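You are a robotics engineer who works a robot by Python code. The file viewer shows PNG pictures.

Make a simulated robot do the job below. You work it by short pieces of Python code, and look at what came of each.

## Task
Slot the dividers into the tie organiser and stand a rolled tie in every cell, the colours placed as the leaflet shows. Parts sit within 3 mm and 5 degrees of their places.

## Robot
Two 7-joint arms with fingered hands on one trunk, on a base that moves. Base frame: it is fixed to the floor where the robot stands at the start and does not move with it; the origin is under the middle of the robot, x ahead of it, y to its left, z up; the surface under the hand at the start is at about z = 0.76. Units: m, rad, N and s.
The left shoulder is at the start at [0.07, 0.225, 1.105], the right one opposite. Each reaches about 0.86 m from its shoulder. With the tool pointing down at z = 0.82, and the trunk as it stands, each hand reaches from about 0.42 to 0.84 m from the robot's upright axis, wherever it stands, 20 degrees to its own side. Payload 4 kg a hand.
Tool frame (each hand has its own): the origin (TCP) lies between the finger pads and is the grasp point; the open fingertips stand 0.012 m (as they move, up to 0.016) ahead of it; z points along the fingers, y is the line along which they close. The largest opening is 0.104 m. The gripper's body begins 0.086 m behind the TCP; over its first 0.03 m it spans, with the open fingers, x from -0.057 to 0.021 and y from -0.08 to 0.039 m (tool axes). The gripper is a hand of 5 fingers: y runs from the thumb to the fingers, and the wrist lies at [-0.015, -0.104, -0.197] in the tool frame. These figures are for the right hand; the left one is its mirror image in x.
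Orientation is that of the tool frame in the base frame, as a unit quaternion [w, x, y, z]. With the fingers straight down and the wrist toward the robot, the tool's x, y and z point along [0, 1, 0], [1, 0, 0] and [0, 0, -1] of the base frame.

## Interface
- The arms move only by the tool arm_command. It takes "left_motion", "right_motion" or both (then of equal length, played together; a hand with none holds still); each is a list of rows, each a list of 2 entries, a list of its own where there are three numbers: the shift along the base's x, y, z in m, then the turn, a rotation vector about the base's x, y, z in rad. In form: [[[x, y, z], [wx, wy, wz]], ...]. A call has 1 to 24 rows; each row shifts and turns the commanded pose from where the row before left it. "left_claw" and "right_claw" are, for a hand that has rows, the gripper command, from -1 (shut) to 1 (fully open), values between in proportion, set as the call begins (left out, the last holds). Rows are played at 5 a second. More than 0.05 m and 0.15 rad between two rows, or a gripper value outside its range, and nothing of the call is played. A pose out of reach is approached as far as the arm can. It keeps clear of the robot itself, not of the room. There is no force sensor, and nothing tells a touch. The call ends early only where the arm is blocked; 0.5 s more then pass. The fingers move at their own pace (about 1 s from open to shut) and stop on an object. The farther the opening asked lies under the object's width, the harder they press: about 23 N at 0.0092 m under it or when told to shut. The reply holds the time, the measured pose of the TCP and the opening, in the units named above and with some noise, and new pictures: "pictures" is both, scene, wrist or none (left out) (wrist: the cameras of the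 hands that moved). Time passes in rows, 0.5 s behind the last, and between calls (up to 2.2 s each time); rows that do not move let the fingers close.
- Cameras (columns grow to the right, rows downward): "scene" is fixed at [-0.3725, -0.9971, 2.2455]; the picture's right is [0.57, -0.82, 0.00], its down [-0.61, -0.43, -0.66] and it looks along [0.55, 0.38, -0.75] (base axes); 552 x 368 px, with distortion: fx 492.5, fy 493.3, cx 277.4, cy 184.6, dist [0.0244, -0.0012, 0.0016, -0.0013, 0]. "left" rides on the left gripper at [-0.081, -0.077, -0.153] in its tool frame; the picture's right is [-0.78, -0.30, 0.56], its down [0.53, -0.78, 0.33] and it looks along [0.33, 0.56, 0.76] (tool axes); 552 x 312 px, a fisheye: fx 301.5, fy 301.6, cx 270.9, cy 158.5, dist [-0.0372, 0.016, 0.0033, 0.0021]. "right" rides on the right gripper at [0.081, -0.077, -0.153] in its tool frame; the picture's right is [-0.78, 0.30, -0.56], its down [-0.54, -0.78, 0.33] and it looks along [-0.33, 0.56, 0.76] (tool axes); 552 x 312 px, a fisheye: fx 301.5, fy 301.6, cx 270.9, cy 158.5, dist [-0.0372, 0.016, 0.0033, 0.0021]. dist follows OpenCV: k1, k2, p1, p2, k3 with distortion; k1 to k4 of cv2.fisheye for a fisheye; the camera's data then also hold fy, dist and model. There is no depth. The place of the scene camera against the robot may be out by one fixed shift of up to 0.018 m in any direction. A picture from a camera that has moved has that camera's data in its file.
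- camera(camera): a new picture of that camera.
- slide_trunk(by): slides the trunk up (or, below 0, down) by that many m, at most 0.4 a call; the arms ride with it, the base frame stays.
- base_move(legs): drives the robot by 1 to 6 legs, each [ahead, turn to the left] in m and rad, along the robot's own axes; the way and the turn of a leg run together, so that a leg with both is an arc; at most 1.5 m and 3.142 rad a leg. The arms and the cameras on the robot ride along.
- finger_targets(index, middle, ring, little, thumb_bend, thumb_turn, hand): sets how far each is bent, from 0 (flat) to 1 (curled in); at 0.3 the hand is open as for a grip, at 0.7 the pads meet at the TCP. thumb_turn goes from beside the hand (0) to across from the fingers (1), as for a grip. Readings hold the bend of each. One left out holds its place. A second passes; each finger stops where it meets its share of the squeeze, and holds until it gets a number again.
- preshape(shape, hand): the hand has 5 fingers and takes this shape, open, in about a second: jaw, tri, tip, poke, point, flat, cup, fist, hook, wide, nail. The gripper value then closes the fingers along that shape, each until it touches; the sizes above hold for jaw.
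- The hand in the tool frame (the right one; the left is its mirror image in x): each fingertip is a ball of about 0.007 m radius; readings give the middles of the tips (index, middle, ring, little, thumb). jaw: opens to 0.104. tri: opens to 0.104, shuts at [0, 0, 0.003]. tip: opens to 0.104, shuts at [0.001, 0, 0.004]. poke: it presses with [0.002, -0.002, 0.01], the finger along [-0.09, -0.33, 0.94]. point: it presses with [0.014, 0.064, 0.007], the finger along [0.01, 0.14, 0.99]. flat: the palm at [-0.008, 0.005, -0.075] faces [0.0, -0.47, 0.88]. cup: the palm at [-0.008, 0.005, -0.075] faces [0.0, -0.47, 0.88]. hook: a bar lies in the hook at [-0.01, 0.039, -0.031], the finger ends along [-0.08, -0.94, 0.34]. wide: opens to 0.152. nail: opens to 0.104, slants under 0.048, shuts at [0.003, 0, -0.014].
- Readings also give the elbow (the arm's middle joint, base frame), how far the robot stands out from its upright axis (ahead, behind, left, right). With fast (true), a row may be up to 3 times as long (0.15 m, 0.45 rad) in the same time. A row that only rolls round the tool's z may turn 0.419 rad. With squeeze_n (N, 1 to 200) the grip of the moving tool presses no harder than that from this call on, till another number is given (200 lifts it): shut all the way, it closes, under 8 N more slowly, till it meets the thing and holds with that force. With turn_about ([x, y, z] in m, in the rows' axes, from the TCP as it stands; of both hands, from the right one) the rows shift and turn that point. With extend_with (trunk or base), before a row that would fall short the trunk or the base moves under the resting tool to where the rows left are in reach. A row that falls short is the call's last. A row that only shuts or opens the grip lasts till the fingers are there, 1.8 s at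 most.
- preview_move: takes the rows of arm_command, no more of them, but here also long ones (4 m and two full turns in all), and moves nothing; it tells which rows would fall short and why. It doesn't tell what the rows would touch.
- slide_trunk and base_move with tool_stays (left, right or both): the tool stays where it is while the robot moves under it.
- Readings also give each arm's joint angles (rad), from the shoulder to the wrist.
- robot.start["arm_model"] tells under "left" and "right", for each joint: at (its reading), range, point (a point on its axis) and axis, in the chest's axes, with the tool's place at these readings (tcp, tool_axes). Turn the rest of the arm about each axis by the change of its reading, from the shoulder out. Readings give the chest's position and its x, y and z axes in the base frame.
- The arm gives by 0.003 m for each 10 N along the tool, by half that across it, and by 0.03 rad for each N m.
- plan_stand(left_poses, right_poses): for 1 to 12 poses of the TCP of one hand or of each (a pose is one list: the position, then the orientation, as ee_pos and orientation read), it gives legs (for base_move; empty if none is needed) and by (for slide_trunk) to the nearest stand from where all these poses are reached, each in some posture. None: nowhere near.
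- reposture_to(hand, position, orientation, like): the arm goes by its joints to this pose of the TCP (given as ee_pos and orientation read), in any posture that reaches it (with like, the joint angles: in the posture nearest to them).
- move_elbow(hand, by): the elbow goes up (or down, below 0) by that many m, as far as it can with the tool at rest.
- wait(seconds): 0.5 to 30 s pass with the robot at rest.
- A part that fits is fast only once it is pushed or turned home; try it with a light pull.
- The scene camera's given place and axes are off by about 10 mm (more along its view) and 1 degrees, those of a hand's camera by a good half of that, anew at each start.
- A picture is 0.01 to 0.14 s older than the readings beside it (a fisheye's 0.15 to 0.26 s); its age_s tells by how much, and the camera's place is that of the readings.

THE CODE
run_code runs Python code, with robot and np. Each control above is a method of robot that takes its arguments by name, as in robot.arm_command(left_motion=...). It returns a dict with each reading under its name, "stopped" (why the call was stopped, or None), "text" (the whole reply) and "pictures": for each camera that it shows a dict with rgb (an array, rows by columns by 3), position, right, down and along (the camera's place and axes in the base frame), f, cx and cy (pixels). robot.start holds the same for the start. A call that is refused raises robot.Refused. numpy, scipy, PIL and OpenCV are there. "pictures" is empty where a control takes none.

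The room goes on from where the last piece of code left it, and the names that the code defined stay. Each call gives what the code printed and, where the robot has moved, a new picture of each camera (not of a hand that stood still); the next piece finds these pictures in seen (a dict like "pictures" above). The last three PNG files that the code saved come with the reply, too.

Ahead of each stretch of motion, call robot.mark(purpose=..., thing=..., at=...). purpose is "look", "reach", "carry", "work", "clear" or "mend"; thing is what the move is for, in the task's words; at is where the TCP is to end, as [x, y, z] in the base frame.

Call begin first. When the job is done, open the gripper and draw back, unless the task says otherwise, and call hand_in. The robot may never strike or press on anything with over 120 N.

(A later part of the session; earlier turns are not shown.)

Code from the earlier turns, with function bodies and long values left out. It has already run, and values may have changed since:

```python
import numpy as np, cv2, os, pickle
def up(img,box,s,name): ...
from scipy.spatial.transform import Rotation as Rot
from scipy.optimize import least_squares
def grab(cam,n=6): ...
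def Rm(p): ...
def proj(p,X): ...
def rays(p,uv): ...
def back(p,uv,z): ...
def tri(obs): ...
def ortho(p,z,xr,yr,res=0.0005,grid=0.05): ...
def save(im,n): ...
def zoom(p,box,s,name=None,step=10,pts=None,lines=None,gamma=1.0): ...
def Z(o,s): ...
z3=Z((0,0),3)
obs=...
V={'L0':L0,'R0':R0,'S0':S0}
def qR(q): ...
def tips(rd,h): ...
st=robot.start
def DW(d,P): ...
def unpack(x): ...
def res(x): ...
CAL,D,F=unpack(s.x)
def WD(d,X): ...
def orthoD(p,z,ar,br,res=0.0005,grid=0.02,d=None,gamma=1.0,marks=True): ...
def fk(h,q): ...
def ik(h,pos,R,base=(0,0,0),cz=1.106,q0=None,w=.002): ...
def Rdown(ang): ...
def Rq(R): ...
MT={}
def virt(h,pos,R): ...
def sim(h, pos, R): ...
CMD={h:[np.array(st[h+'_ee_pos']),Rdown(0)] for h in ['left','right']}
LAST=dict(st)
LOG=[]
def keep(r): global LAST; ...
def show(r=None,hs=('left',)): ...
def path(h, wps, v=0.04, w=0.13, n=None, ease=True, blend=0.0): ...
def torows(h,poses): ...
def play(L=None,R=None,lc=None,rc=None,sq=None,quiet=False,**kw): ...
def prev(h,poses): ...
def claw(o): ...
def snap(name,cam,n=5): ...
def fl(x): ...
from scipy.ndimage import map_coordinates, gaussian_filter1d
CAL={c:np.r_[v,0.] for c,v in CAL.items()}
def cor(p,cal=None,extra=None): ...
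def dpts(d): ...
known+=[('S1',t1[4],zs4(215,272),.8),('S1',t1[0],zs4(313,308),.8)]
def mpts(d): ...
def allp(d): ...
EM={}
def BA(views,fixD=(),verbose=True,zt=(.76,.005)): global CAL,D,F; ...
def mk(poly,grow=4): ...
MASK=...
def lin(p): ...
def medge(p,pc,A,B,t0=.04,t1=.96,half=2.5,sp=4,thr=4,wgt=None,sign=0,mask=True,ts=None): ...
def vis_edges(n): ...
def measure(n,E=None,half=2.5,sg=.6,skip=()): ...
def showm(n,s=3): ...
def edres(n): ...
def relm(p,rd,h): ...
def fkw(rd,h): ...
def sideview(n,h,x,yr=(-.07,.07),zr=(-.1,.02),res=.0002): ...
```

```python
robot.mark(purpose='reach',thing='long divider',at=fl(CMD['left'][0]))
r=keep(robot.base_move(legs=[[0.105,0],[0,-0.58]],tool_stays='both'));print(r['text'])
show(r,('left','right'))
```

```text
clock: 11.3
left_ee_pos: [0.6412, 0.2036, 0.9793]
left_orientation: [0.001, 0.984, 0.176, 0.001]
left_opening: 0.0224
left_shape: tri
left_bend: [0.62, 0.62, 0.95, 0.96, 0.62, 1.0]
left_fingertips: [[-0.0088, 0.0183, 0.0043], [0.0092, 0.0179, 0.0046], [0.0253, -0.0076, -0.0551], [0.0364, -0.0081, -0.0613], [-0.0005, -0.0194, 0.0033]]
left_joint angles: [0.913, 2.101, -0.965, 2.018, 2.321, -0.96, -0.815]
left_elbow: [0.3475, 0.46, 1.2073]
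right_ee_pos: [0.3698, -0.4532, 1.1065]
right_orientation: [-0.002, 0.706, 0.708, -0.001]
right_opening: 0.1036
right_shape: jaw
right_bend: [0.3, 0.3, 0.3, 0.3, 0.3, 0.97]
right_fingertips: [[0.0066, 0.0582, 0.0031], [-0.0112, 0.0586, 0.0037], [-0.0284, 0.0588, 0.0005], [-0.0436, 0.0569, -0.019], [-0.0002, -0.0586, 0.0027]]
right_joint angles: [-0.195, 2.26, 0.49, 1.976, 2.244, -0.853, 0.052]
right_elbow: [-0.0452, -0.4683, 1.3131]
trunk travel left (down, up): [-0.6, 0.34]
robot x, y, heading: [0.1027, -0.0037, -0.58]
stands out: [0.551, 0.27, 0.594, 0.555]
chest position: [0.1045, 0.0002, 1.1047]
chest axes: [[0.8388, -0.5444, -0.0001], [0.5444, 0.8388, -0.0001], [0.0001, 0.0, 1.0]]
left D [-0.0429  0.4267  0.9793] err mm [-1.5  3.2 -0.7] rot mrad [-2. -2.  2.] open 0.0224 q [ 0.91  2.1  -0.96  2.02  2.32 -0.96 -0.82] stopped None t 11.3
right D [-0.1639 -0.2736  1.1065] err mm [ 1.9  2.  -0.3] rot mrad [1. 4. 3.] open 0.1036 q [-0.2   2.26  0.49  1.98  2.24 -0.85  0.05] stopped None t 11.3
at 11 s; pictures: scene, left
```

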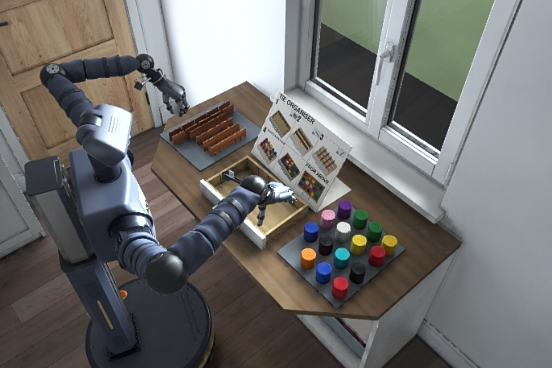

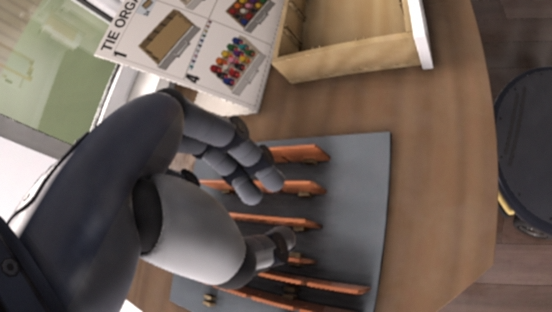

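```python
def snap(name,cam,n=5,mask=None):
    p=grab(cam,n);p['cam']=cam;p['rd']={k:v for k,v in LAST.items() if k!='pictures'};V[name]=p
    if cam!='scene': p['pivot']=np.array(LAST[cam+'_ee_pos']);p['cmd']=[CMD[cam][0].copy(),CMD[cam][1].copy()]
    if mask is not None: p['mask']=MASK[mask] if isinstance(mask,str) else mask
    return p
def register(n,E=None,halves=(5,2.5,1.8),sp=(.004,.003),skip=(),quiet=False):
    p=V[n];P=allp(D)
    for half in halves:
        measure(n,E,half=half,skip=skip)
        X=np.vstack([P[a]+t[:,None]*(P[b]-P[a]) for a,b,t,uv,nr,sg in EM[n]]);U=np.vstack([m[3] for m in EM[n]]);N=np.vstack([m[4] for m in EM[n]]);sg=np.concatenate([np.full(len(m[2]),m[5]) for m in EM[n]])
        def f(x):
            r=((proj(cor(p,None,x),X)-U)*N).sum(1)/sg;r=r/np.sqrt(np.sqrt(1+(r/.8)**2));return np.r_[r,x[:3]/sp[0],x[3:]/sp[1]]
        s=least_squares(f,p.get('ex',np.zeros(6)),x_scale=.001);p['ex']=s.x
    if not quiet:
        print(n,'ex',(p['ex']*1000).round(1),'sd',(1000*np.sqrt(np.diag(np.linalg.inv(s.jac.T@s.jac)))).round(1));edres(n)
snap('L2','left',mask='Lc');snap('R1','right',mask='Ro')
register('L2');register('R1')
for h,n in [('left','L2'),('right','R1')]:
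    rd=LAST;p,R=fkw(rd,h);print(h,((p-rd[h+'_ee_pos'])*1000).round(1),(Rot.from_matrix(R@qR(rd[h+'_orientation']).T).as_rotvec()*1000).round(1),relm(V[n],rd,h))
```

```text
L2 ex [-0.2  2.2 -5.6  2.  -1.   0.9] sd [2.  2.2 1.3 0.5 0.6 0.7]
L2 [('BLi-BRi', 9, 0.04), ('BLo-BRo', 4, -0.2), ('BLi-FLi', 30, 0.0), ('BLo-FLo', 19, 0.18), ('PLf-PRf', 4, 0.35), ('PLb-PRb', 4, 0.25), ('BLob-FLob', 30, -0.03), ('matL-matFR', 22, -0.03), ('matL-matNL', 41, 0.14), ('matFR-matFL', 4, 0.04), ('matFL-matNL', 4, -0.16)]
R1 ex [-1.6 -2.8 -5.4 -2.1 -1.4 -0.3] sd [2.3 2.7 1.6 0.7 0.9 1.4]
R1 [('BLi-BRi', 29, -0.05), ('BLo-BRo', 25, -0.14), ('FLi-FRi', 40, -0.02), ('BLi-FLi', 13, -0.01), ('BRi-FRi', 23, -0.04), ('BLo-FLo', 12, -0.09), ('BRo-FRo', 25, 0.08), ('PLf-PRf', 46, 0.26), ('PLb-PRb', 45, -0.14)]
left [ 0.2  0.4 -0.4] [-0.2  1.7 -0.9] (array([ 4.3, -0.2,  6.2]), array([ -82.5,  -76.1, -152.6]))
right [-0.5 -0.2 -0.2] [-2.4 -1.2  2.2] (array([ 0.8,  3.4, -2.3]), array([  81. ,  -76.6, -153. ]))
at 11 s; pictures: none, as the robot has not moved
```

```python
GRP={0:np.zeros(3),1:np.zeros(3)};CUR=1
for n in ['L0','L1','R0']: V[n]['grp']=0
def cor(p,cal=None,extra=None,grp=None):
    c=(CAL if cal is None else cal)[p['cam']]
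    R=Rm(p);q=dict(p)
    R2=R@Rot.from_rotvec(c[:3]).as_matrix();pos=p['position']+R@c[3:6]
    if extra is None: extra=p.get('ex')
    if extra is not None:
        dR=Rot.from_rotvec(extra[:3]).as_matrix();pv=p.get('pivot',pos)
        R2=dR@R2;pos=pv+dR@(pos-pv)+extra[3:]
    if 'grp' in p and grp is not False:
        g=(GRP if grp is None else grp)[p['grp']];cs,sn=np.cos(g[2]),np.sin(g[2]);dR=np.array([[cs,-sn,0],[sn,cs,0],[0,0,1]]);R2=dR@R2;pos=dR@pos+[g[0],g[1],0]
    q['position']=pos;q['right'],q['down'],q['along']=R2.T;q['f']=p['f']*(1+c[6]);q['fy']=p['fy']*(1+c[6])
    return q
EXTRA_PTS=[]
def allp(d):
    P={**dpts(d),**mpts(d)}
    for f in EXTRA_PTS: P.update(f(d))
    return P
PRI={}
def BA(views,fixD=(),verbose=True,zt=(.76,.005),nfev=15):
    global CAL,D,F,GRP
    dk=[k for k in D if k not in fixD];free=[k for k in obs if k not in allp(D) and sum(n in views for n,_ in obs[k])>1]
    hv=[n for n in views if V[n]['cam']!='scene'];cams=['left','right','scene'];gs=[g for g in GRP if g!=CUR];D0=dict(D)
    KS={n:[(k,uv) for k,o in obs.items() if (k in free or k in allp(D)) for m,uv in o if m==n] for n in views}
    def unpack(x):
        cal={c:x[7*i:7*i+7] for i,c in enumerate(cams)};i=21
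        d={**D,**dict(zip(dk,x[i:i+len(dk)]))};i+=len(dk)
        g={**GRP,**dict(zip(gs,x[i:i+3*len(gs)].reshape(-1,3)))};i+=3*len(gs)
        ex=dict(zip(hv,x[i:i+6*len(hv)].reshape(-1,6)));i+=6*len(hv)
        return cal,d,g,ex,dict(zip(free,x[i:].reshape(-1,3)))
    def res(x,parts=False):
        cal,d,g,ex,F_=unpack(x);W={n:cor(V[n],cal,ex.get(n),g) for n in views};P={**allp(d),**F_};r=[];pr=[];pp={}
        for n in views:
            ks=KS[n]
            if ks: r.append(((proj(W[n],[P[k] for k,_ in ks])-np.array([u for _,u in ks]))/.7).ravel())
            kn=[k for k in known if k[0]==n]
            if kn:
                Wk=cor(V[n],cal,np.zeros(6),False);r.append(((proj(Wk,[k[1] for k in kn])-np.array([k[2] for k in kn]))/np.array([k[3] for k in kn])[:,None]).ravel())
            if EM.get(n):
                X=np.vstack([P[a]+t[:,None]*(P[b]-P[a]) for a,b,t,uv,nr,sg in EM[n]])
                e=((proj(W[n],X)-np.vstack([m[3] for m in EM[n]]))*np.vstack([m[4] for m in EM[n]])).sum(1)
                r.append(e/np.concatenate([np.full(len(m[2]),m[5]) for m in EM[n]]));pp[n]=e
        for c in cal:
            s=(.012,.010,.02) if c=='scene' else (.007,.004,.010)
            pr+=list(cal[c][:3]/s[0])+list(cal[c][3:5]/s[1])+[cal[c][5]/s[2],cal[c][6]/.01]
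        for n in hv: pr+=list(ex[n][:3]/.002)+list(ex[n][3:]/.0007)
        for k in gs: pr+=list(g[k]/[.006,.006,.01])
        for k in dk: pr.append((d[k]-PRI[k][0])/PRI[k][1] if k in PRI else (d[k]-D0[k])/.03)
        pr+=[(d['zt']-zt[0])/zt[1],(d['zm']-d['zt']-.004)/.002,(F_['matR'][2]-d['zm'])/.001 if 'matR' in F_ else 0]
        T=[F_[k][2] for k in 'blue1 pink purple orange teal blue2 yel1'.split() if k in F_]
        if T: pr+=list((T-np.mean(T))/.001)
        r=np.concatenate(r);r=r/np.sqrt(np.sqrt(1+(r/1.5)**2))
        return pp if parts else np.r_[r,pr]
    x0=np.r_[np.concatenate([CAL[c] for c in cams]),[D[k] for k in dk],np.ravel([GRP[k] for k in gs]),np.concatenate([V[n].get('ex',np.zeros(6)) for n in hv]),np.ravel([tri([(cor(V[n]),uv) for n,uv in obs[k] if n in views])[0] for k in free])]
    s=least_squares(res,x0,x_scale=.01,max_nfev=nfev)
    CAL,D,GRP,ex,F=unpack(s.x)
    for n in hv: V[n]['ex']=ex[n]
    if verbose:
        sd=np.sqrt(np.diag(np.linalg.pinv(s.jac.T@s.jac)))
        print('cost',round(s.cost,1),GRP)
        for i,c in enumerate(cams): print(c,CAL[c],'sd',sd[7*i:7*i+7])
        print({k:'%.4f(%.1f)'%(D[k],1000*sd[21+i]) for i,k in enumerate(dk)})
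        rr=res(s.x,True)
        for n in hv: print(n,(ex[n]*1000).round(1),np.sqrt(np.mean(rr[n]**2)).round(2) if n in rr else '')
BA(['L0','L1','R0','S0','S1','L2','R1'])
def resync(h):
    CMD[h]=[np.array(LAST[h+'_ee_pos']),qR(LAST[h+'_orientation'])]
resync('left');resync('right')
yw=D['yaw']
tgt=DW(D,[.110,.5115,.862])[0];Rt=Rdown(yw-np.pi/2+.005)
pp=path('left',[(tgt,Rt)]);print(len(pp),prev('left',pp))
robot.mark(purpose='reach',thing='long divider',at=fl(tgt))
r=play(L=pp,lc=claw(.015));print(r['left_fingertips'])
snap('L3','left',mask='Lc');zoom(V['L3'],(0,0,552,312),3,'a.png',step=20)
```

```text
cost 73.3 {0: array([-0.0003, -0.0011,  0.0047]), 1: array([0., 0., 0.])}
left [-0.0093  0.0128  0.0024 -0.0023  0.003   0.0096  0.0066] sd [0.0022 0.0024 0.0023 0.0007 0.0007 0.0024 0.0048]
right [-0.0055  0.0053  0.0032 -0.0021 -0.     -0.0056 -0.0026] sd [0.0036 0.0033 0.0022 0.001  0.0011 0.0027 0.0052]
scene [ 0.0039  0.0019 -0.0143 -0.0077 -0.0015 -0.0072 -0.0001] sd [0.0029 0.003  0.003  0.0053 0.0052 0.0137 0.0071]
{'x': '0.5901(1.0)', 'y': '-0.2203(0.9)', 'yaw': '-0.2176(2.5)', 'A': '0.1000(0.2)', 'B': '0.1675(0.4)', 't': '0.0101(0.1)', 'zr': '0.8239(1.2)', 'zf': '0.7655(2.0)', 'pt': '0.0162(0.2)', 'pB': '0.1855(0.5)', 'zp': '0.8320(1.2)', 'zt': '0.7609(1.3)', 'zm': '0.7669(1.3)', 'm0': '-0.0625(0.5)', 'm1': '0.2961(1.1)', 'n0': '0.2836(0.7)', 'n1': '0.5825(1.6)', 'my': '0.0089(2.2)'}
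L0 [ 1.8  0.6 -4.2  0.5  0.  -0.8] 0.23
L1 [-0.1  2.   3.7 -0.5 -0.2  0.3] 0.25
R0 [ 0.6  0.7  0.1 -0.   0.1  0.1] 0.14
L2 [-0.2  0.6  0.2  0.2  0.3  0.4] 0.21
R1 [-1.  -0.9 -0.9 -0.1 -0.3  0. ] 0.17
7 every row is in reach
left fingertips at the last pose, as now bent (base frame): [[0.796, 0.24, 0.858], [0.813, 0.236, 0.858], [0.834, 0.257, 0.917], [0.845, 0.255, 0.923], [0.812, 0.274, 0.859]]
left D [0.1091 0.5108 0.8642] err mm [-1.1 -0.4  2.2] rot mrad [ 0.  4. -4.] open 0.0152 q [ 1.    1.31 -0.89  0.88  2.02 -1.65 -1.66] stopped None t 13.3
[[-0.0073, 0.0146, 0.004], [0.0076, 0.014, 0.0038], [0.0253, -0.0076, -0.0551], [0.0356, -0.0079, -0.0619], [0.0001, -0.0157, 0.0028]]
at 13 s; pictures: scene, left, a.png
```

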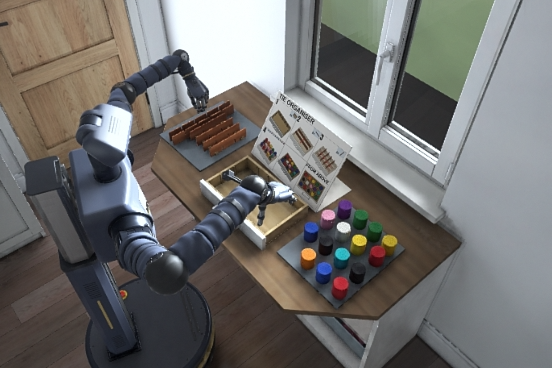

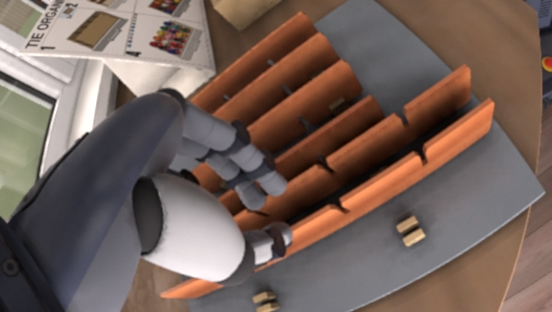

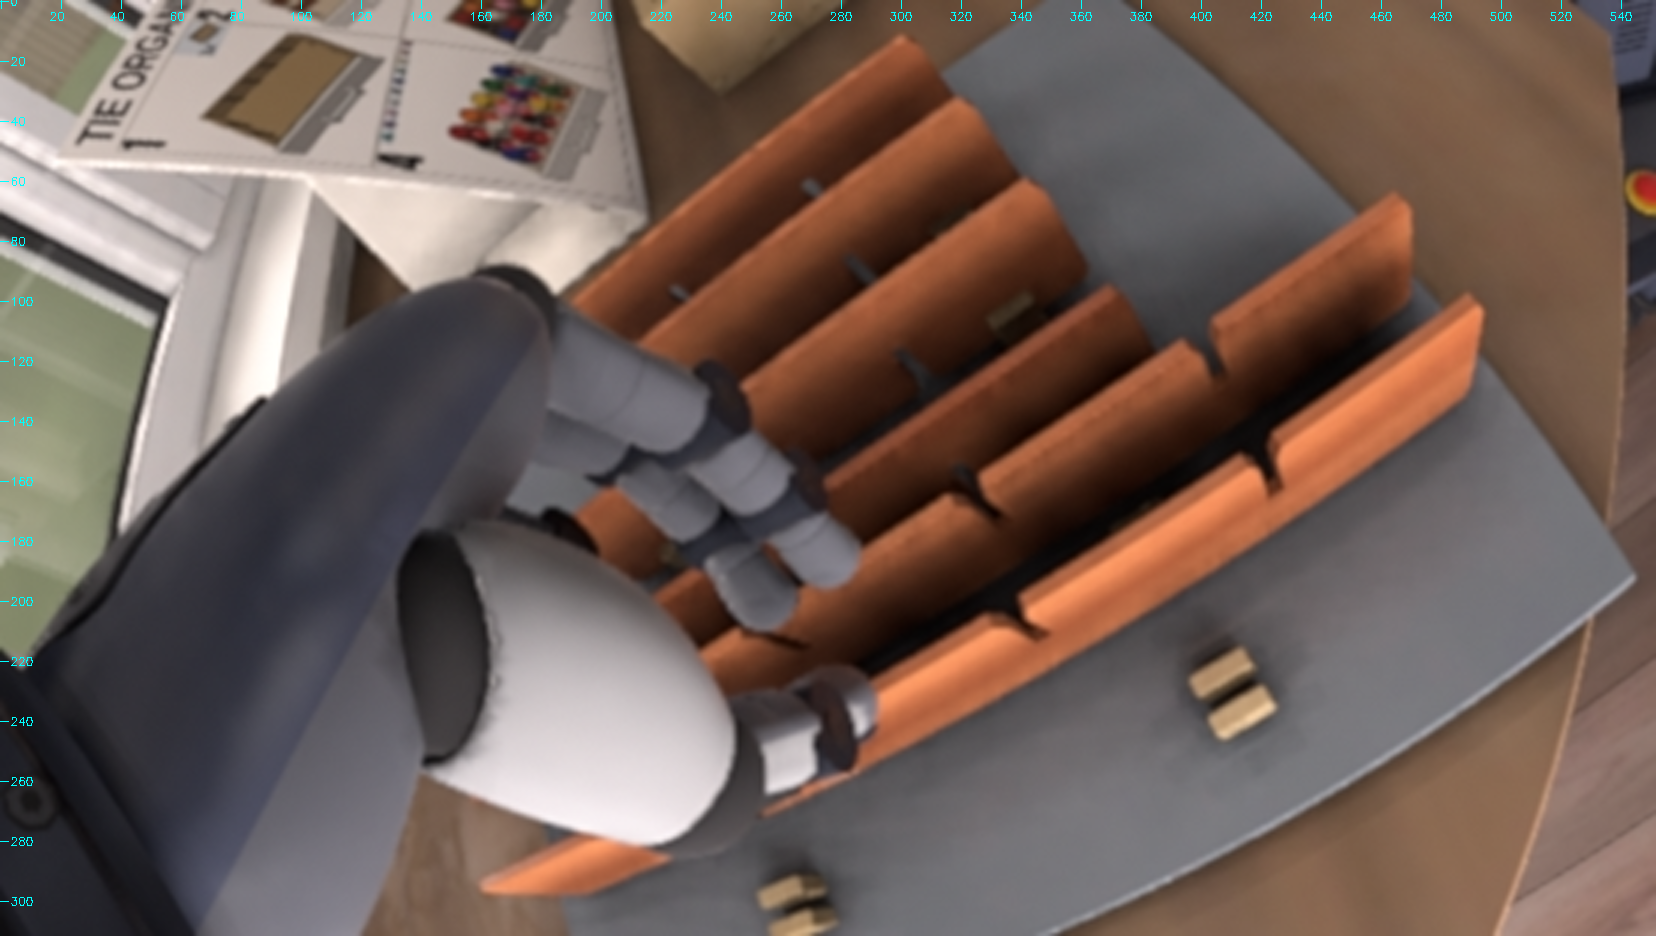

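```python
register('L3',E=[('matL','matNL'),('matFL','matNL'),('matL','matFR',.02,.2),('matFR','matFL',.85,.98),('BLob','FLob',.02,.3)],halves=(4,2.5))
def planeview(p,O,U,W,ur,wr,res=.0003,grid=.01,gamma=.8,lab=2):
    # O + u*U + w*W (world); u to the right, w upward
    Ws,Us=np.meshgrid(np.arange(wr[1],wr[0],-res),np.arange(ur[0],ur[1],res),indexing='ij')
    uv=proj(p,np.array(O)+Us.ravel()[:,None]*np.array(U)+Ws.ravel()[:,None]*np.array(W)).astype(np.float32)
    im=cv2.remap(p['rgb'],uv[:,0].reshape(Us.shape),uv[:,1].reshape(Us.shape),cv2.INTER_CUBIC);im=(255*(im/255.)**gamma).astype(np.uint8)
    us=np.arange(np.ceil(ur[0]/grid),ur[1]/grid)*grid;ws=np.arange(np.ceil(wr[0]/grid),wr[1]/grid)*grid
    for w in ws:
        r=int(round((wr[1]-w)/res));cv2.putText(im,'%.0f'%(w*1000),(2,r+4),0,.4,(0,255,255),1)
        for u in us: cv2.circle(im,(int(round((u-ur[0])/res)),r),1,(0,255,255),-1)
    for u in us:
        if round(u/grid)%lab==0: cv2.putText(im,'%.0f'%(u*1000),(int((u-ur[0])/res)-10,12),0,.4,(0,255,255),1)
    return im
def axes(): 
    c,s=np.cos(D['yaw']),np.sin(D['yaw']);return np.array([c,s,0]),np.array([-s,c,0]),np.array([0,0,1.])
ea,eb,ez=axes();p=cor(V['L3'])
ims=[planeview(p,DW(D,[0,.514,0])[0],ea,ez,(-.08,.3),(.75,.84),res=.00025),planeview(p,DW(D,[0,0,.819])[0],ea,eb,(-.08,.3),(.44,.55),res=.00025),planeview(p,DW(D,[0,.414,0])[0],ea,ez,(-.08,.3),(.75,.84),res=.00025)]
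save(np.vstack(ims),'a.png')
zoom(V['L3'],(380,50,510,180),10,'b.png')
```

```text
L3 ex [-5.1 -2.1 -1.3 -2.   0.6 -2.4] sd [3.  3.6 1.9 0.5 0.4 1. ]
L3 [('matL-matNL', 46, -0.02), ('matFL-matNL', 42, -0.02), ('matL-matFR', 7, -0.36), ('BLob-FLob', 9, -0.25)]
at 13 s; pictures: a.png, b.png
```

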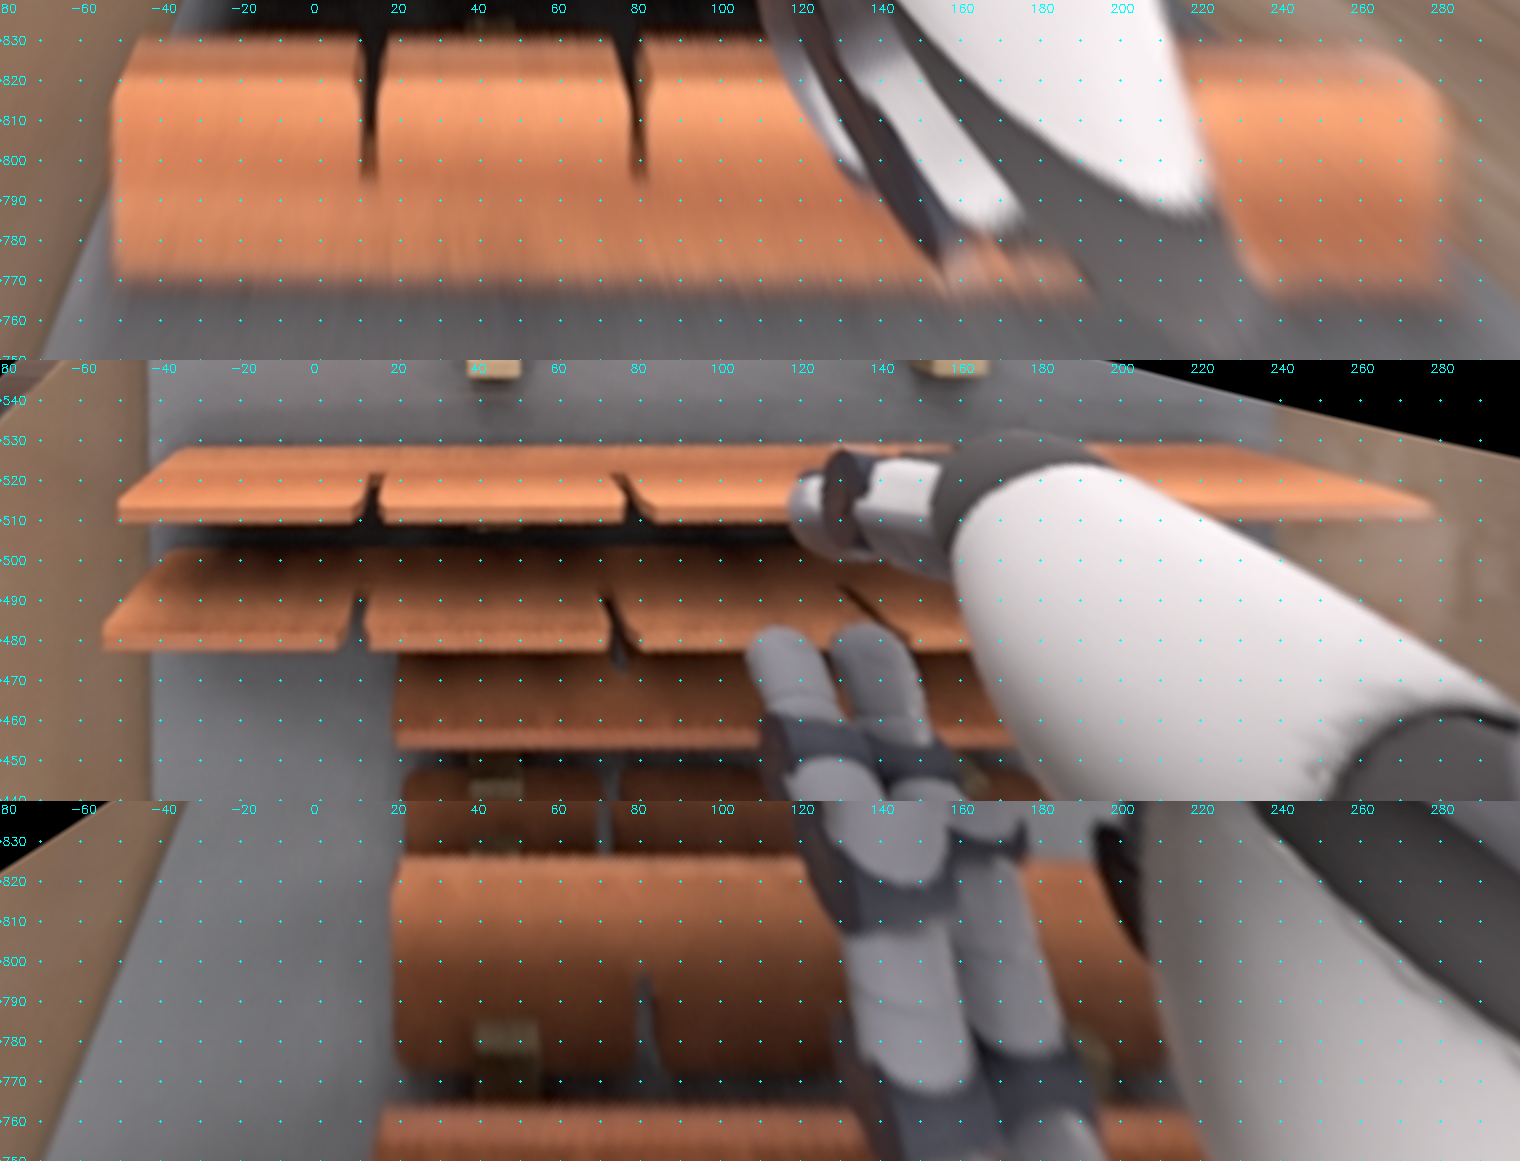

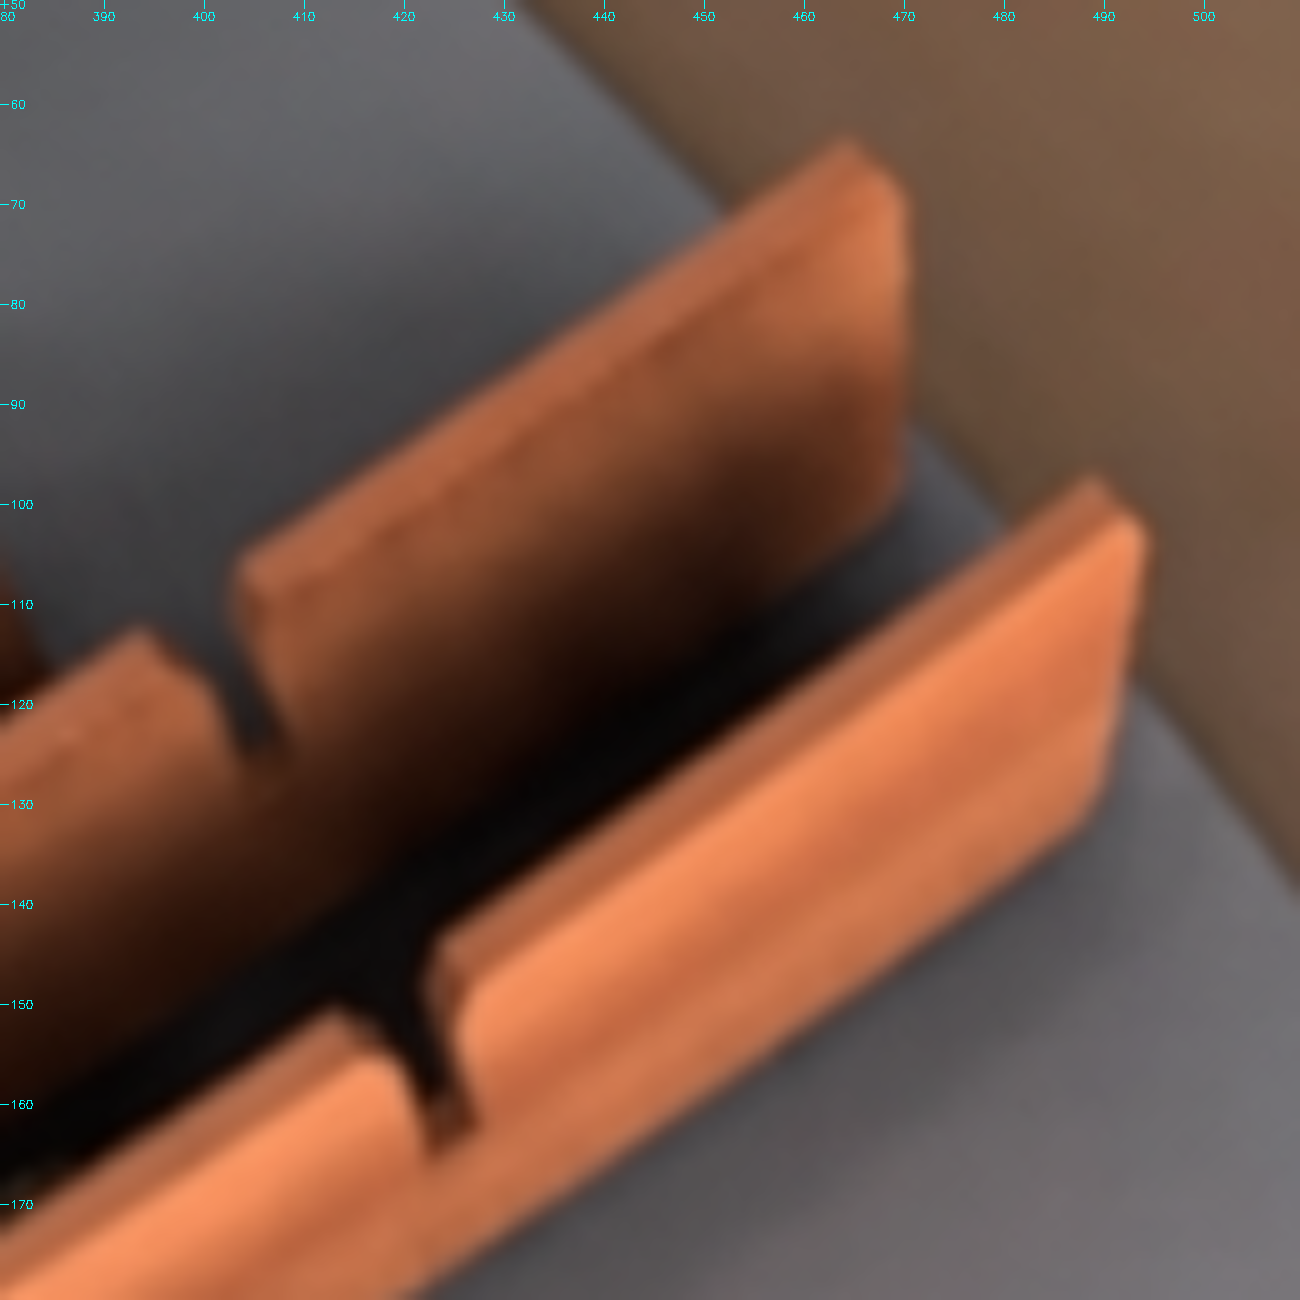

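```python
for k,a,b in [('s1',.116,.3185),('s2',.116,.365),('s3',.116,.411),('s4',.116,.456),('l1',.112,.480),('l2',.115,.512)]:
    D[k+'a']=a;D[k+'b']=b;D[k+'y']=.004
D.update(th=.004,hd=.054,Ls=.197,Ll=.333)
DIVS=['s1','s2','s3','s4','l1','l2']
def vpts(d):
    out={};names=[];P=[]
    for k in DIVS:
        L=d['L'+k[0]]/2;c,s=np.cos(d[k+'y']),np.sin(d[k+'y'])
        for e,u in (('N',-L),('F',L)):
            for f,w in (('l',d['th']/2),('r',-d['th']/2)):
                for zn,z in (('t',d['zm']+d['hd']),('b',d['zm'])):
                    names.append(k+e+f+zn);P.append((d[k+'a']+c*u-s*w,d[k+'b']+s*u+c*w,z))
    return dict(zip(names,DW(d,P)))
EXTRA_PTS[:]=[vpts]
def LE(k,fz,t0,t1): return (k+'N'+fz,k+'F'+fz,t0,t1)
VE={}
VE['L3']=[('matL','matNL',.1,.96),('matFL','matNL'),('matL','matFR',.02,.2),('BLob','FLob',.02,.3),
  LE('l2','rt',.01,.17),LE('l2','rt',.22,.37),LE('l2','rt',.42,.5),LE('l2','lb',.02,.58),LE('l2','lb',.88,.98),LE('l2','rt',.85,.99),('l2Nlt','l2Nlb',.1,.85),('l2Flt','l2Flb',.1,.85),
  LE('l1','rt',.01,.17),LE('l1','rt',.23,.37),LE('l1','rt',.42,.48),('l1Nlt','l1Nlb',.1,.8),
  LE('s4','rt',.02,.45),LE('s3','rt',.02,.5),LE('s2','rt',.02,.7),LE('s1','rt',.02,.9),('s3Nlt','s3Nlb',.1,.8),('s4Nlt','s4Nlb',.1,.4),('s2Nlt','s2Nlb',.1,.6),('s1Nlt','s1Nlb',.1,.4)]
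mid=[LE('s1','rt',.02,.4),LE('s2','rt',.02,.25),LE('s3','rt',.02,.55),LE('l1','lt',.01,.17),LE('l1','lt',.23,.37),LE('l2','lt',.23,.37),LE('l2','lt',.43,.55),LE('s1','lb',.25,.4)]
VE['L1']=vis_edges('L1')+mid;VE['L2']=vis_edges('L2')+mid
VE['L0']=vis_edges('L0')+[LE('s1','lt',.02,.8),LE('s2','lt',.02,.75),LE('s3','lt',.2,.8),LE('s1','rb',.38,.6),('s1Nrt','s1Nrb',.15,.85),('s1Frt','s1Frb',.25,.85),('s2Nrt','s2Nrb',.15,.85)]
VE['R0']=vis_edges('R0');VE['R1']=vis_edges('R1')
obs['BLob'].append(('L3',z3(720,95)));obs['matNL'].append(('L3',z3(1638,577)));obs['leafTL'].append(('L3',z3(55,163)))
t3=tips(V['L3']['rd'],'left')
known+=[('L3',t3[0],z3(829,556),1.2),('L3',t3[1],z3(766,598),1.2),('L3',t3[4],z3(843,700),1.5)]
PRI.update(th=(.004,.0003))
for it in range(2):
    for n in VE: measure(n,VE[n],half=2.2 if it==0 else 1.6)
    BA(['L0','L1','R0','S0','S1','L2','R1','L3'],verbose=it==1,nfev=8)
for n in ['L0','L1','L3']: edres(n)
save(showm('L3'),'a.png')
```

```text
cost 97.7 {0: array([-0.0002, -0.0019,  0.0045]), 1: array([0., 0., 0.])}
left [-0.0073  0.0113  0.0056 -0.0023  0.0034  0.0118 -0.0003] sd [0.0019 0.0018 0.002  0.0005 0.0006 0.0017 0.0026]
right [-0.009   0.0055  0.0059 -0.0023 -0.0008 -0.0074 -0.0032] sd [0.0034 0.0033 0.0021 0.0011 0.0011 0.0028 0.0052]
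scene [ 0.0053  0.0018 -0.0106 -0.0075  0.0012 -0.0059 -0.0011] sd [0.0027 0.0029 0.0028 0.0052 0.0049 0.0136 0.0071]
{'x': '0.5893(1.0)', 'y': '-0.2206(0.8)', 'yaw': '-0.2220(2.2)', 'A': '0.0999(0.2)', 'B': '0.1676(0.3)', 't': '0.0101(0.1)', 'zr': '0.8251(1.0)', 'zf': '0.7667(1.8)', 'pt': '0.0162(0.2)', 'pB': '0.1856(0.5)', 'zp': '0.8332(1.1)', 'zt': '0.7622(1.0)', 'zm': '0.7688(1.0)', 'm0': '-0.0627(0.5)', 'm1': '0.2959(1.0)', 'n0': '0.2837(0.6)', 'n1': '0.5840(1.1)', 'my': '0.0083(1.9)', 's1a': '0.0787(17.9)', 's1b': '0.3184(0.7)', 's1y': '0.0065(4.8)', 's2a': '0.1219(11.8)', 's2b': '0.3649(0.8)', 's2y': '0.0074(5.5)', 's3a': '0.1214(11.8)', 's3b': '0.4105(0.8)', 's3y': '0.0082(4.8)', 's4a': '0.1160(30.0)', 's4b': '0.4564(0.9)', 's4y': '0.0047(7.0)', 'l1a': '0.1108(1.1)', 'l1b': '0.4808(0.9)', 'l1y': '0.0023(2.5)', 'l2a': '0.1142(1.1)', 'l2b': '0.5131(0.9)', 'l2y': '0.0056(2.2)', 'th': '0.0041(0.2)', 'hd': '0.0517(0.4)', 'Ls': '0.2065(23.6)', 'Ll': '0.3341(1.9)'}
L0 [ 1.8  1.4 -4.6  0.6  0.3 -0.7] 0.23
L1 [ 0.8  1.3  4.7 -0.5 -0.7  0. ] 0.24
R0 [ 0.9  0.9  0.3 -0.   0.4  0. ] 0.14
L2 [-0.2  0.3  0.6  0.4 -0.7  0.3] 0.21
R1 [-1.3 -0.9 -1.4 -0.3 -0.6  0.1] 0.17
L3 [-1.1  1.2 -1.3 -0.2  1.2  0.2] 0.17
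L0 [('BLi-BRi', 45, 0.11), ('BLo-BRo', 47, -0.03), ('FLi-FRi', 44, 0.03), ('BLi-FLi', 28, 0.08), ('BRi-FRi', 13, -0.18), ('BLo-FLo', 31, -0.07), ('BRo-FRo', 12, 0.19), ('PLf-PRf', 46, -0.37), ('PLb-PRb', 47, 0.25), ('matL-matFR', 38, 0.07), ('matL-matNL', 4, 0.02), ('matFR-matFL', 6, -0.19), ('s1Nlt-s1Flt', 17, -0.04), ('s2Nlt-s2Flt', 12, 0.04), ('s3Nlt-s3Flt', 5, 0.11), ('s1Nrb-s1Frb', 4, -0.14)]
L1 [('BLi-BRi', 10, 0.05), ('BLo-BRo', 8, 0.22), ('FLi-FRi', 4, -0.08), ('BLi-FLi', 30, -0.08), ('BLo-FLo', 18, 0.11), ('PLf-PRf', 5, 0.18), ('PLb-PRb', 5, 0.01), ('BLob-FLob', 30, -0.01), ('matL-matFR', 21, -0.05), ('matL-matNL', 40, -0.07), ('matFR-matFL', 4, 0.08), ('matFL-matNL', 4, 0.43), ('s1Nrt-s1Frt', 8, 0.05), ('s2Nrt-s2Frt', 4, -0.07), ('s3Nrt-s3Frt', 13, -0.06), ('l1Nlt-l1Flt', 11, 0.05), ('l1Nlt-l1Flt', 6, 0.24), ('l2Nlt-l2Flt', 5, 0.16)]
L3 [('matL-matNL', 48, -0.1), ('matFL-matNL', 43, -0.09), ('matL-matFR', 7, -0.08), ('BLob-FLob', 9, -0.08), ('l2Nrt-l2Frt', 18, 0.2), ('l2Nrt-l2Frt', 18, -0.04), ('l2Nrt-l2Frt', 9, -0.16), ('l2Nlb-l2Flb', 53, -0.23), ('l2Nrt-l2Frt', 5, 0.44), ('l2Nlt-l2Nlb', 6, -0.0), ('l2Flt-l2Flb', 6, -0.0), ('l1Nrt-l1Frt', 16, 0.0), ('l1Nrt-l1Frt', 16, -0.16), ('l1Nrt-l1Frt', 5, -0.03), ('l1Nlt-l1Nlb', 6, -0.0), ('s4Nrt-s4Frt', 24, 0.0), ('s3Nrt-s3Frt', 25, 0.11), ('s2Nrt-s2Frt', 29, -0.0), ('s1Nrt-s1Frt', 32, 0.05), ('s3Nlt-s3Nlb', 6, 0.0), ('s2Nlt-s2Nlb', 4, 0.0)]
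at 13 s; pictures: a.png
```

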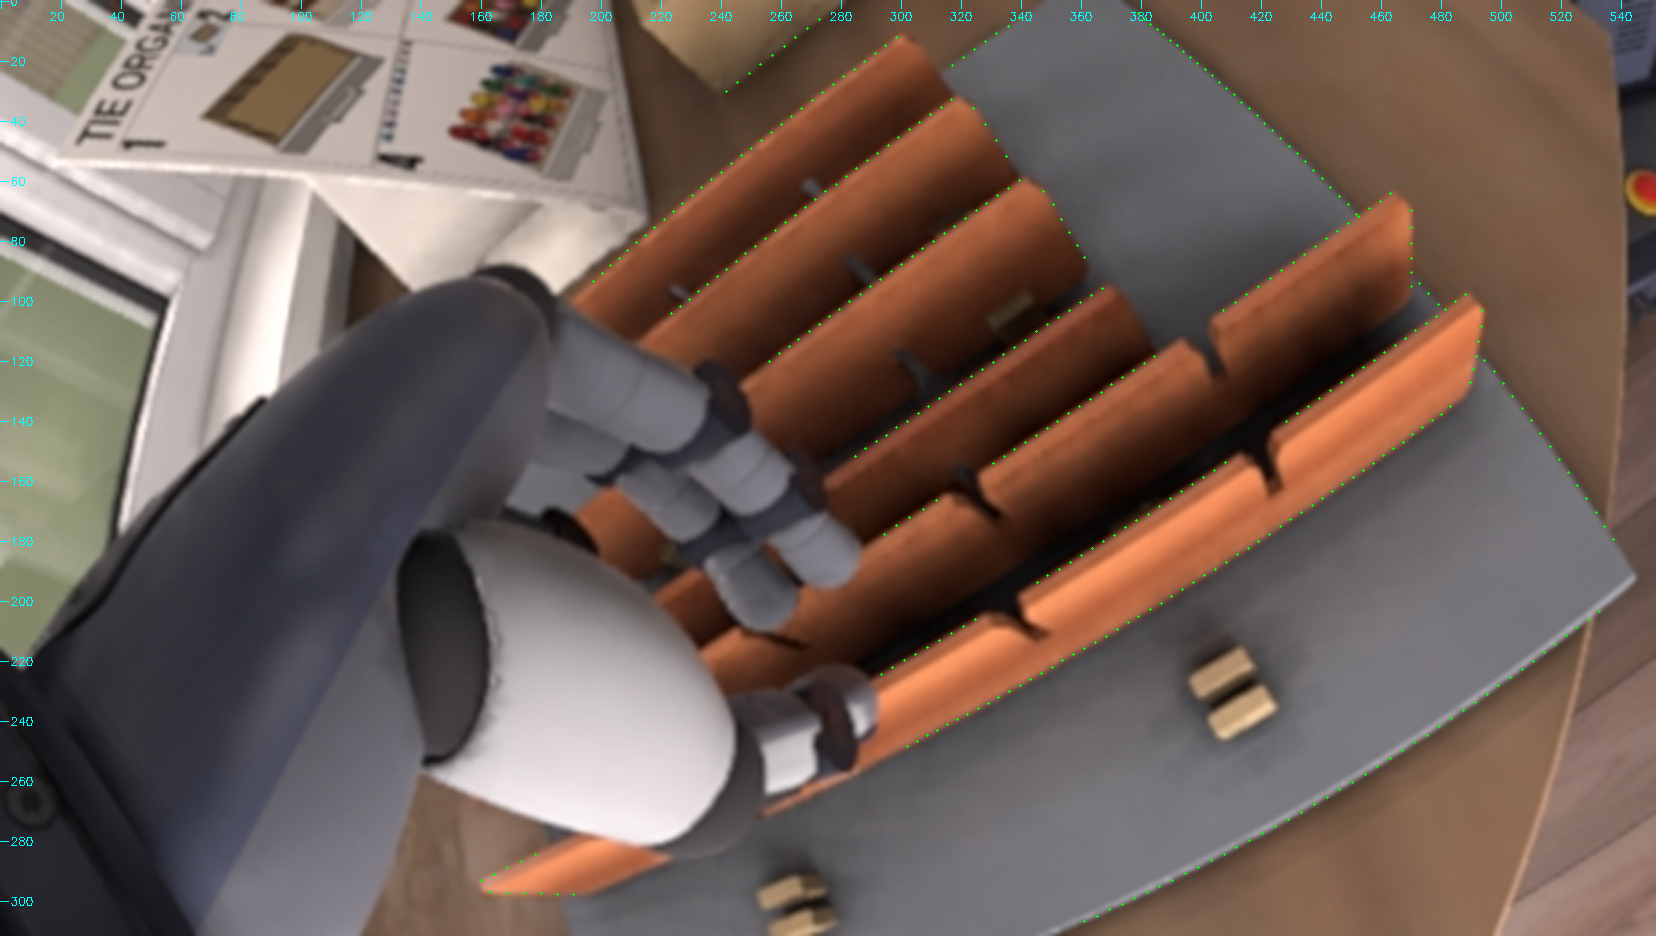

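```python
for k in ['s1','s2','s3','s4']: D[k+'a']=.1175;PRI[k+'a']=(.1175,.002)
D['Ls']=.198;PRI['Ls']=(.198,.001)
def true_pose(n):
    # TCP pose as the registered camera says it is
    p=V[n];h=p['cam'];ex=p.get('ex',np.zeros(6));rd=p['rd']
    Rc=Rm(p)@MTm[h][0].T;pc=p['position']-Rc@MTm[h][1]
    dR=Rot.from_rotvec(ex[:3]).as_matrix()
    return p['pivot']+dR@(pc-p['pivot'])+ex[3:],dR@Rc
def meanmount(h):
    Rs=[];ts=[]
    for n,p in V.items():
        if p['cam']==h:
            rd=p.get('rd',st);R=qR(rd[h+'_orientation']);Rs.append(R.T@Rm(p));ts.append(R.T@(p['position']-np.array(rd[h+'_ee_pos'])))
    return Rot.from_matrix(np.array(Rs)).mean().as_matrix(),np.mean(ts,0),np.array(ts)
MTm={h:meanmount(h)[:2] for h in ['left','right']};print(meanmount('left'),meanmount('right'))
tp,tR=true_pose('L3');print(WD(D,tp),Rot.from_matrix(tR@CMD['left'][1].T).as_rotvec(),tp-CMD['left'][0])
yw=D['yaw'];ztop=D['zm']+D['hd']
def cmd_for(n,pos,R):
    # commanded pose that should put the true TCP at (pos,R), from the offset seen in view n
    tp,tR=true_pose(n);cp,cR=V[n]['cmd']
    return np.array(pos)-(tp-cp),(tR@cR.T).T@R
g=DW(D,[D['l2a'],D['l2b']-.0003,ztop-.005])[0];Rg=Rdown(yw+D['l2y']-np.pi/2)
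cp,cR=cmd_for('L3',g,Rg)
pp=[(cp+[0,0,.038],cR),(cp+[0,0,.028],cR),(cp+[0,0,.02],cR),(cp+[0,0,.012],cR),(cp+[0,0,.005],cR),(cp,cR)]
print(torows('left',pp)[0]);print(prev('left',pp))
robot.mark(purpose='reach',thing='long divider',at=fl(g))
r=play(L=pp,lc=claw(.011));print(r['left_fingertips'])
snap('L4','left',mask='Lc')
E4=[e for e in VE['L3'] if e[0][:2] in('ma','BL','s1','s2','s3','s4')]
register('L4',E=E4,halves=(3,1.6))
P=allp(D)
zoom(V['L4'],(0,0,552,312),3,'a.png',step=20)
zoom(cor(V['L4']),(200,130,380,280),8,'b.png',lines=[(P['l2Nrt'],P['l2Frt']),(P['l1Nrt'],P['l1Frt']),(P['l2Nlb'],P['l2Flb'])])
print(WD(D,true_pose('L4')[0]))
```

```text
(array([[-0.7767,  0.5337,  0.3345],
       [-0.2949, -0.7774,  0.5556],
       [ 0.5566,  0.3329,  0.7612]]), array([-0.0827, -0.0762, -0.1522]), array([[-0.084 , -0.0767, -0.1523],
       [-0.0817, -0.0758, -0.1522],
       [-0.0825, -0.0761, -0.1526],
       [-0.0827, -0.0762, -0.1518]])) (array([[-0.7755, -0.5365, -0.3329],
       [ 0.2977, -0.7756,  0.5566],
       [-0.5568,  0.3325,  0.7612]]), array([ 0.0815, -0.0768, -0.1524]), array([[ 0.082 , -0.077 , -0.1518],
       [ 0.081 , -0.0766, -0.153 ]]))
[[0.1074 0.5133 0.8639]] [ 0.0005  0.0034 -0.0036] [-0.0008  0.0011  0.0019]
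[[0.006476382576079631, -0.0020428308647534865, -0.010427960201972675], [-0.00048765095488043114, -0.0034486111719868187, -0.00021362762355957735]]
every row is in reach
left fingertips at the last pose, as now bent (base frame): [[0.804, 0.24, 0.81], [0.82, 0.238, 0.81], [0.84, 0.255, 0.869], [0.851, 0.253, 0.876], [0.818, 0.269, 0.811]]
left D [0.1142 0.512  0.8132] err mm [-0.9  0.3 -0.4] rot mrad [ 3.  5. -2.] open 0.0096 q [ 0.93  1.24 -0.89  0.78  2.02 -1.59 -1.75] stopped None t 14.8
[[-0.0084, 0.012, 0.0044], [0.0083, 0.0129, 0.0038], [0.0247, -0.0068, -0.0559], [0.0373, -0.0086, -0.0605], [0.0006, -0.0142, 0.0034]]
L4 ex [ 0.5 -1.4 -1.2 -1.4  0.2  1. ] sd [2.5 2.7 2.7 0.5 0.5 0.7]
L4 [('matL-matNL', 20, -0.15), ('s4Nrt-s4Frt', 16, 0.24), ('s3Nrt-s3Frt', 31, -0.27), ('s2Nrt-s2Frt', 31, -0.21), ('s1Nrt-s1Frt', 25, 0.47), ('s3Nlt-s3Nlb', 7, 0.18)]
[[0.1132 0.512  0.8153]]
at 15 s; pictures: scene, left, a.png, b.png
```

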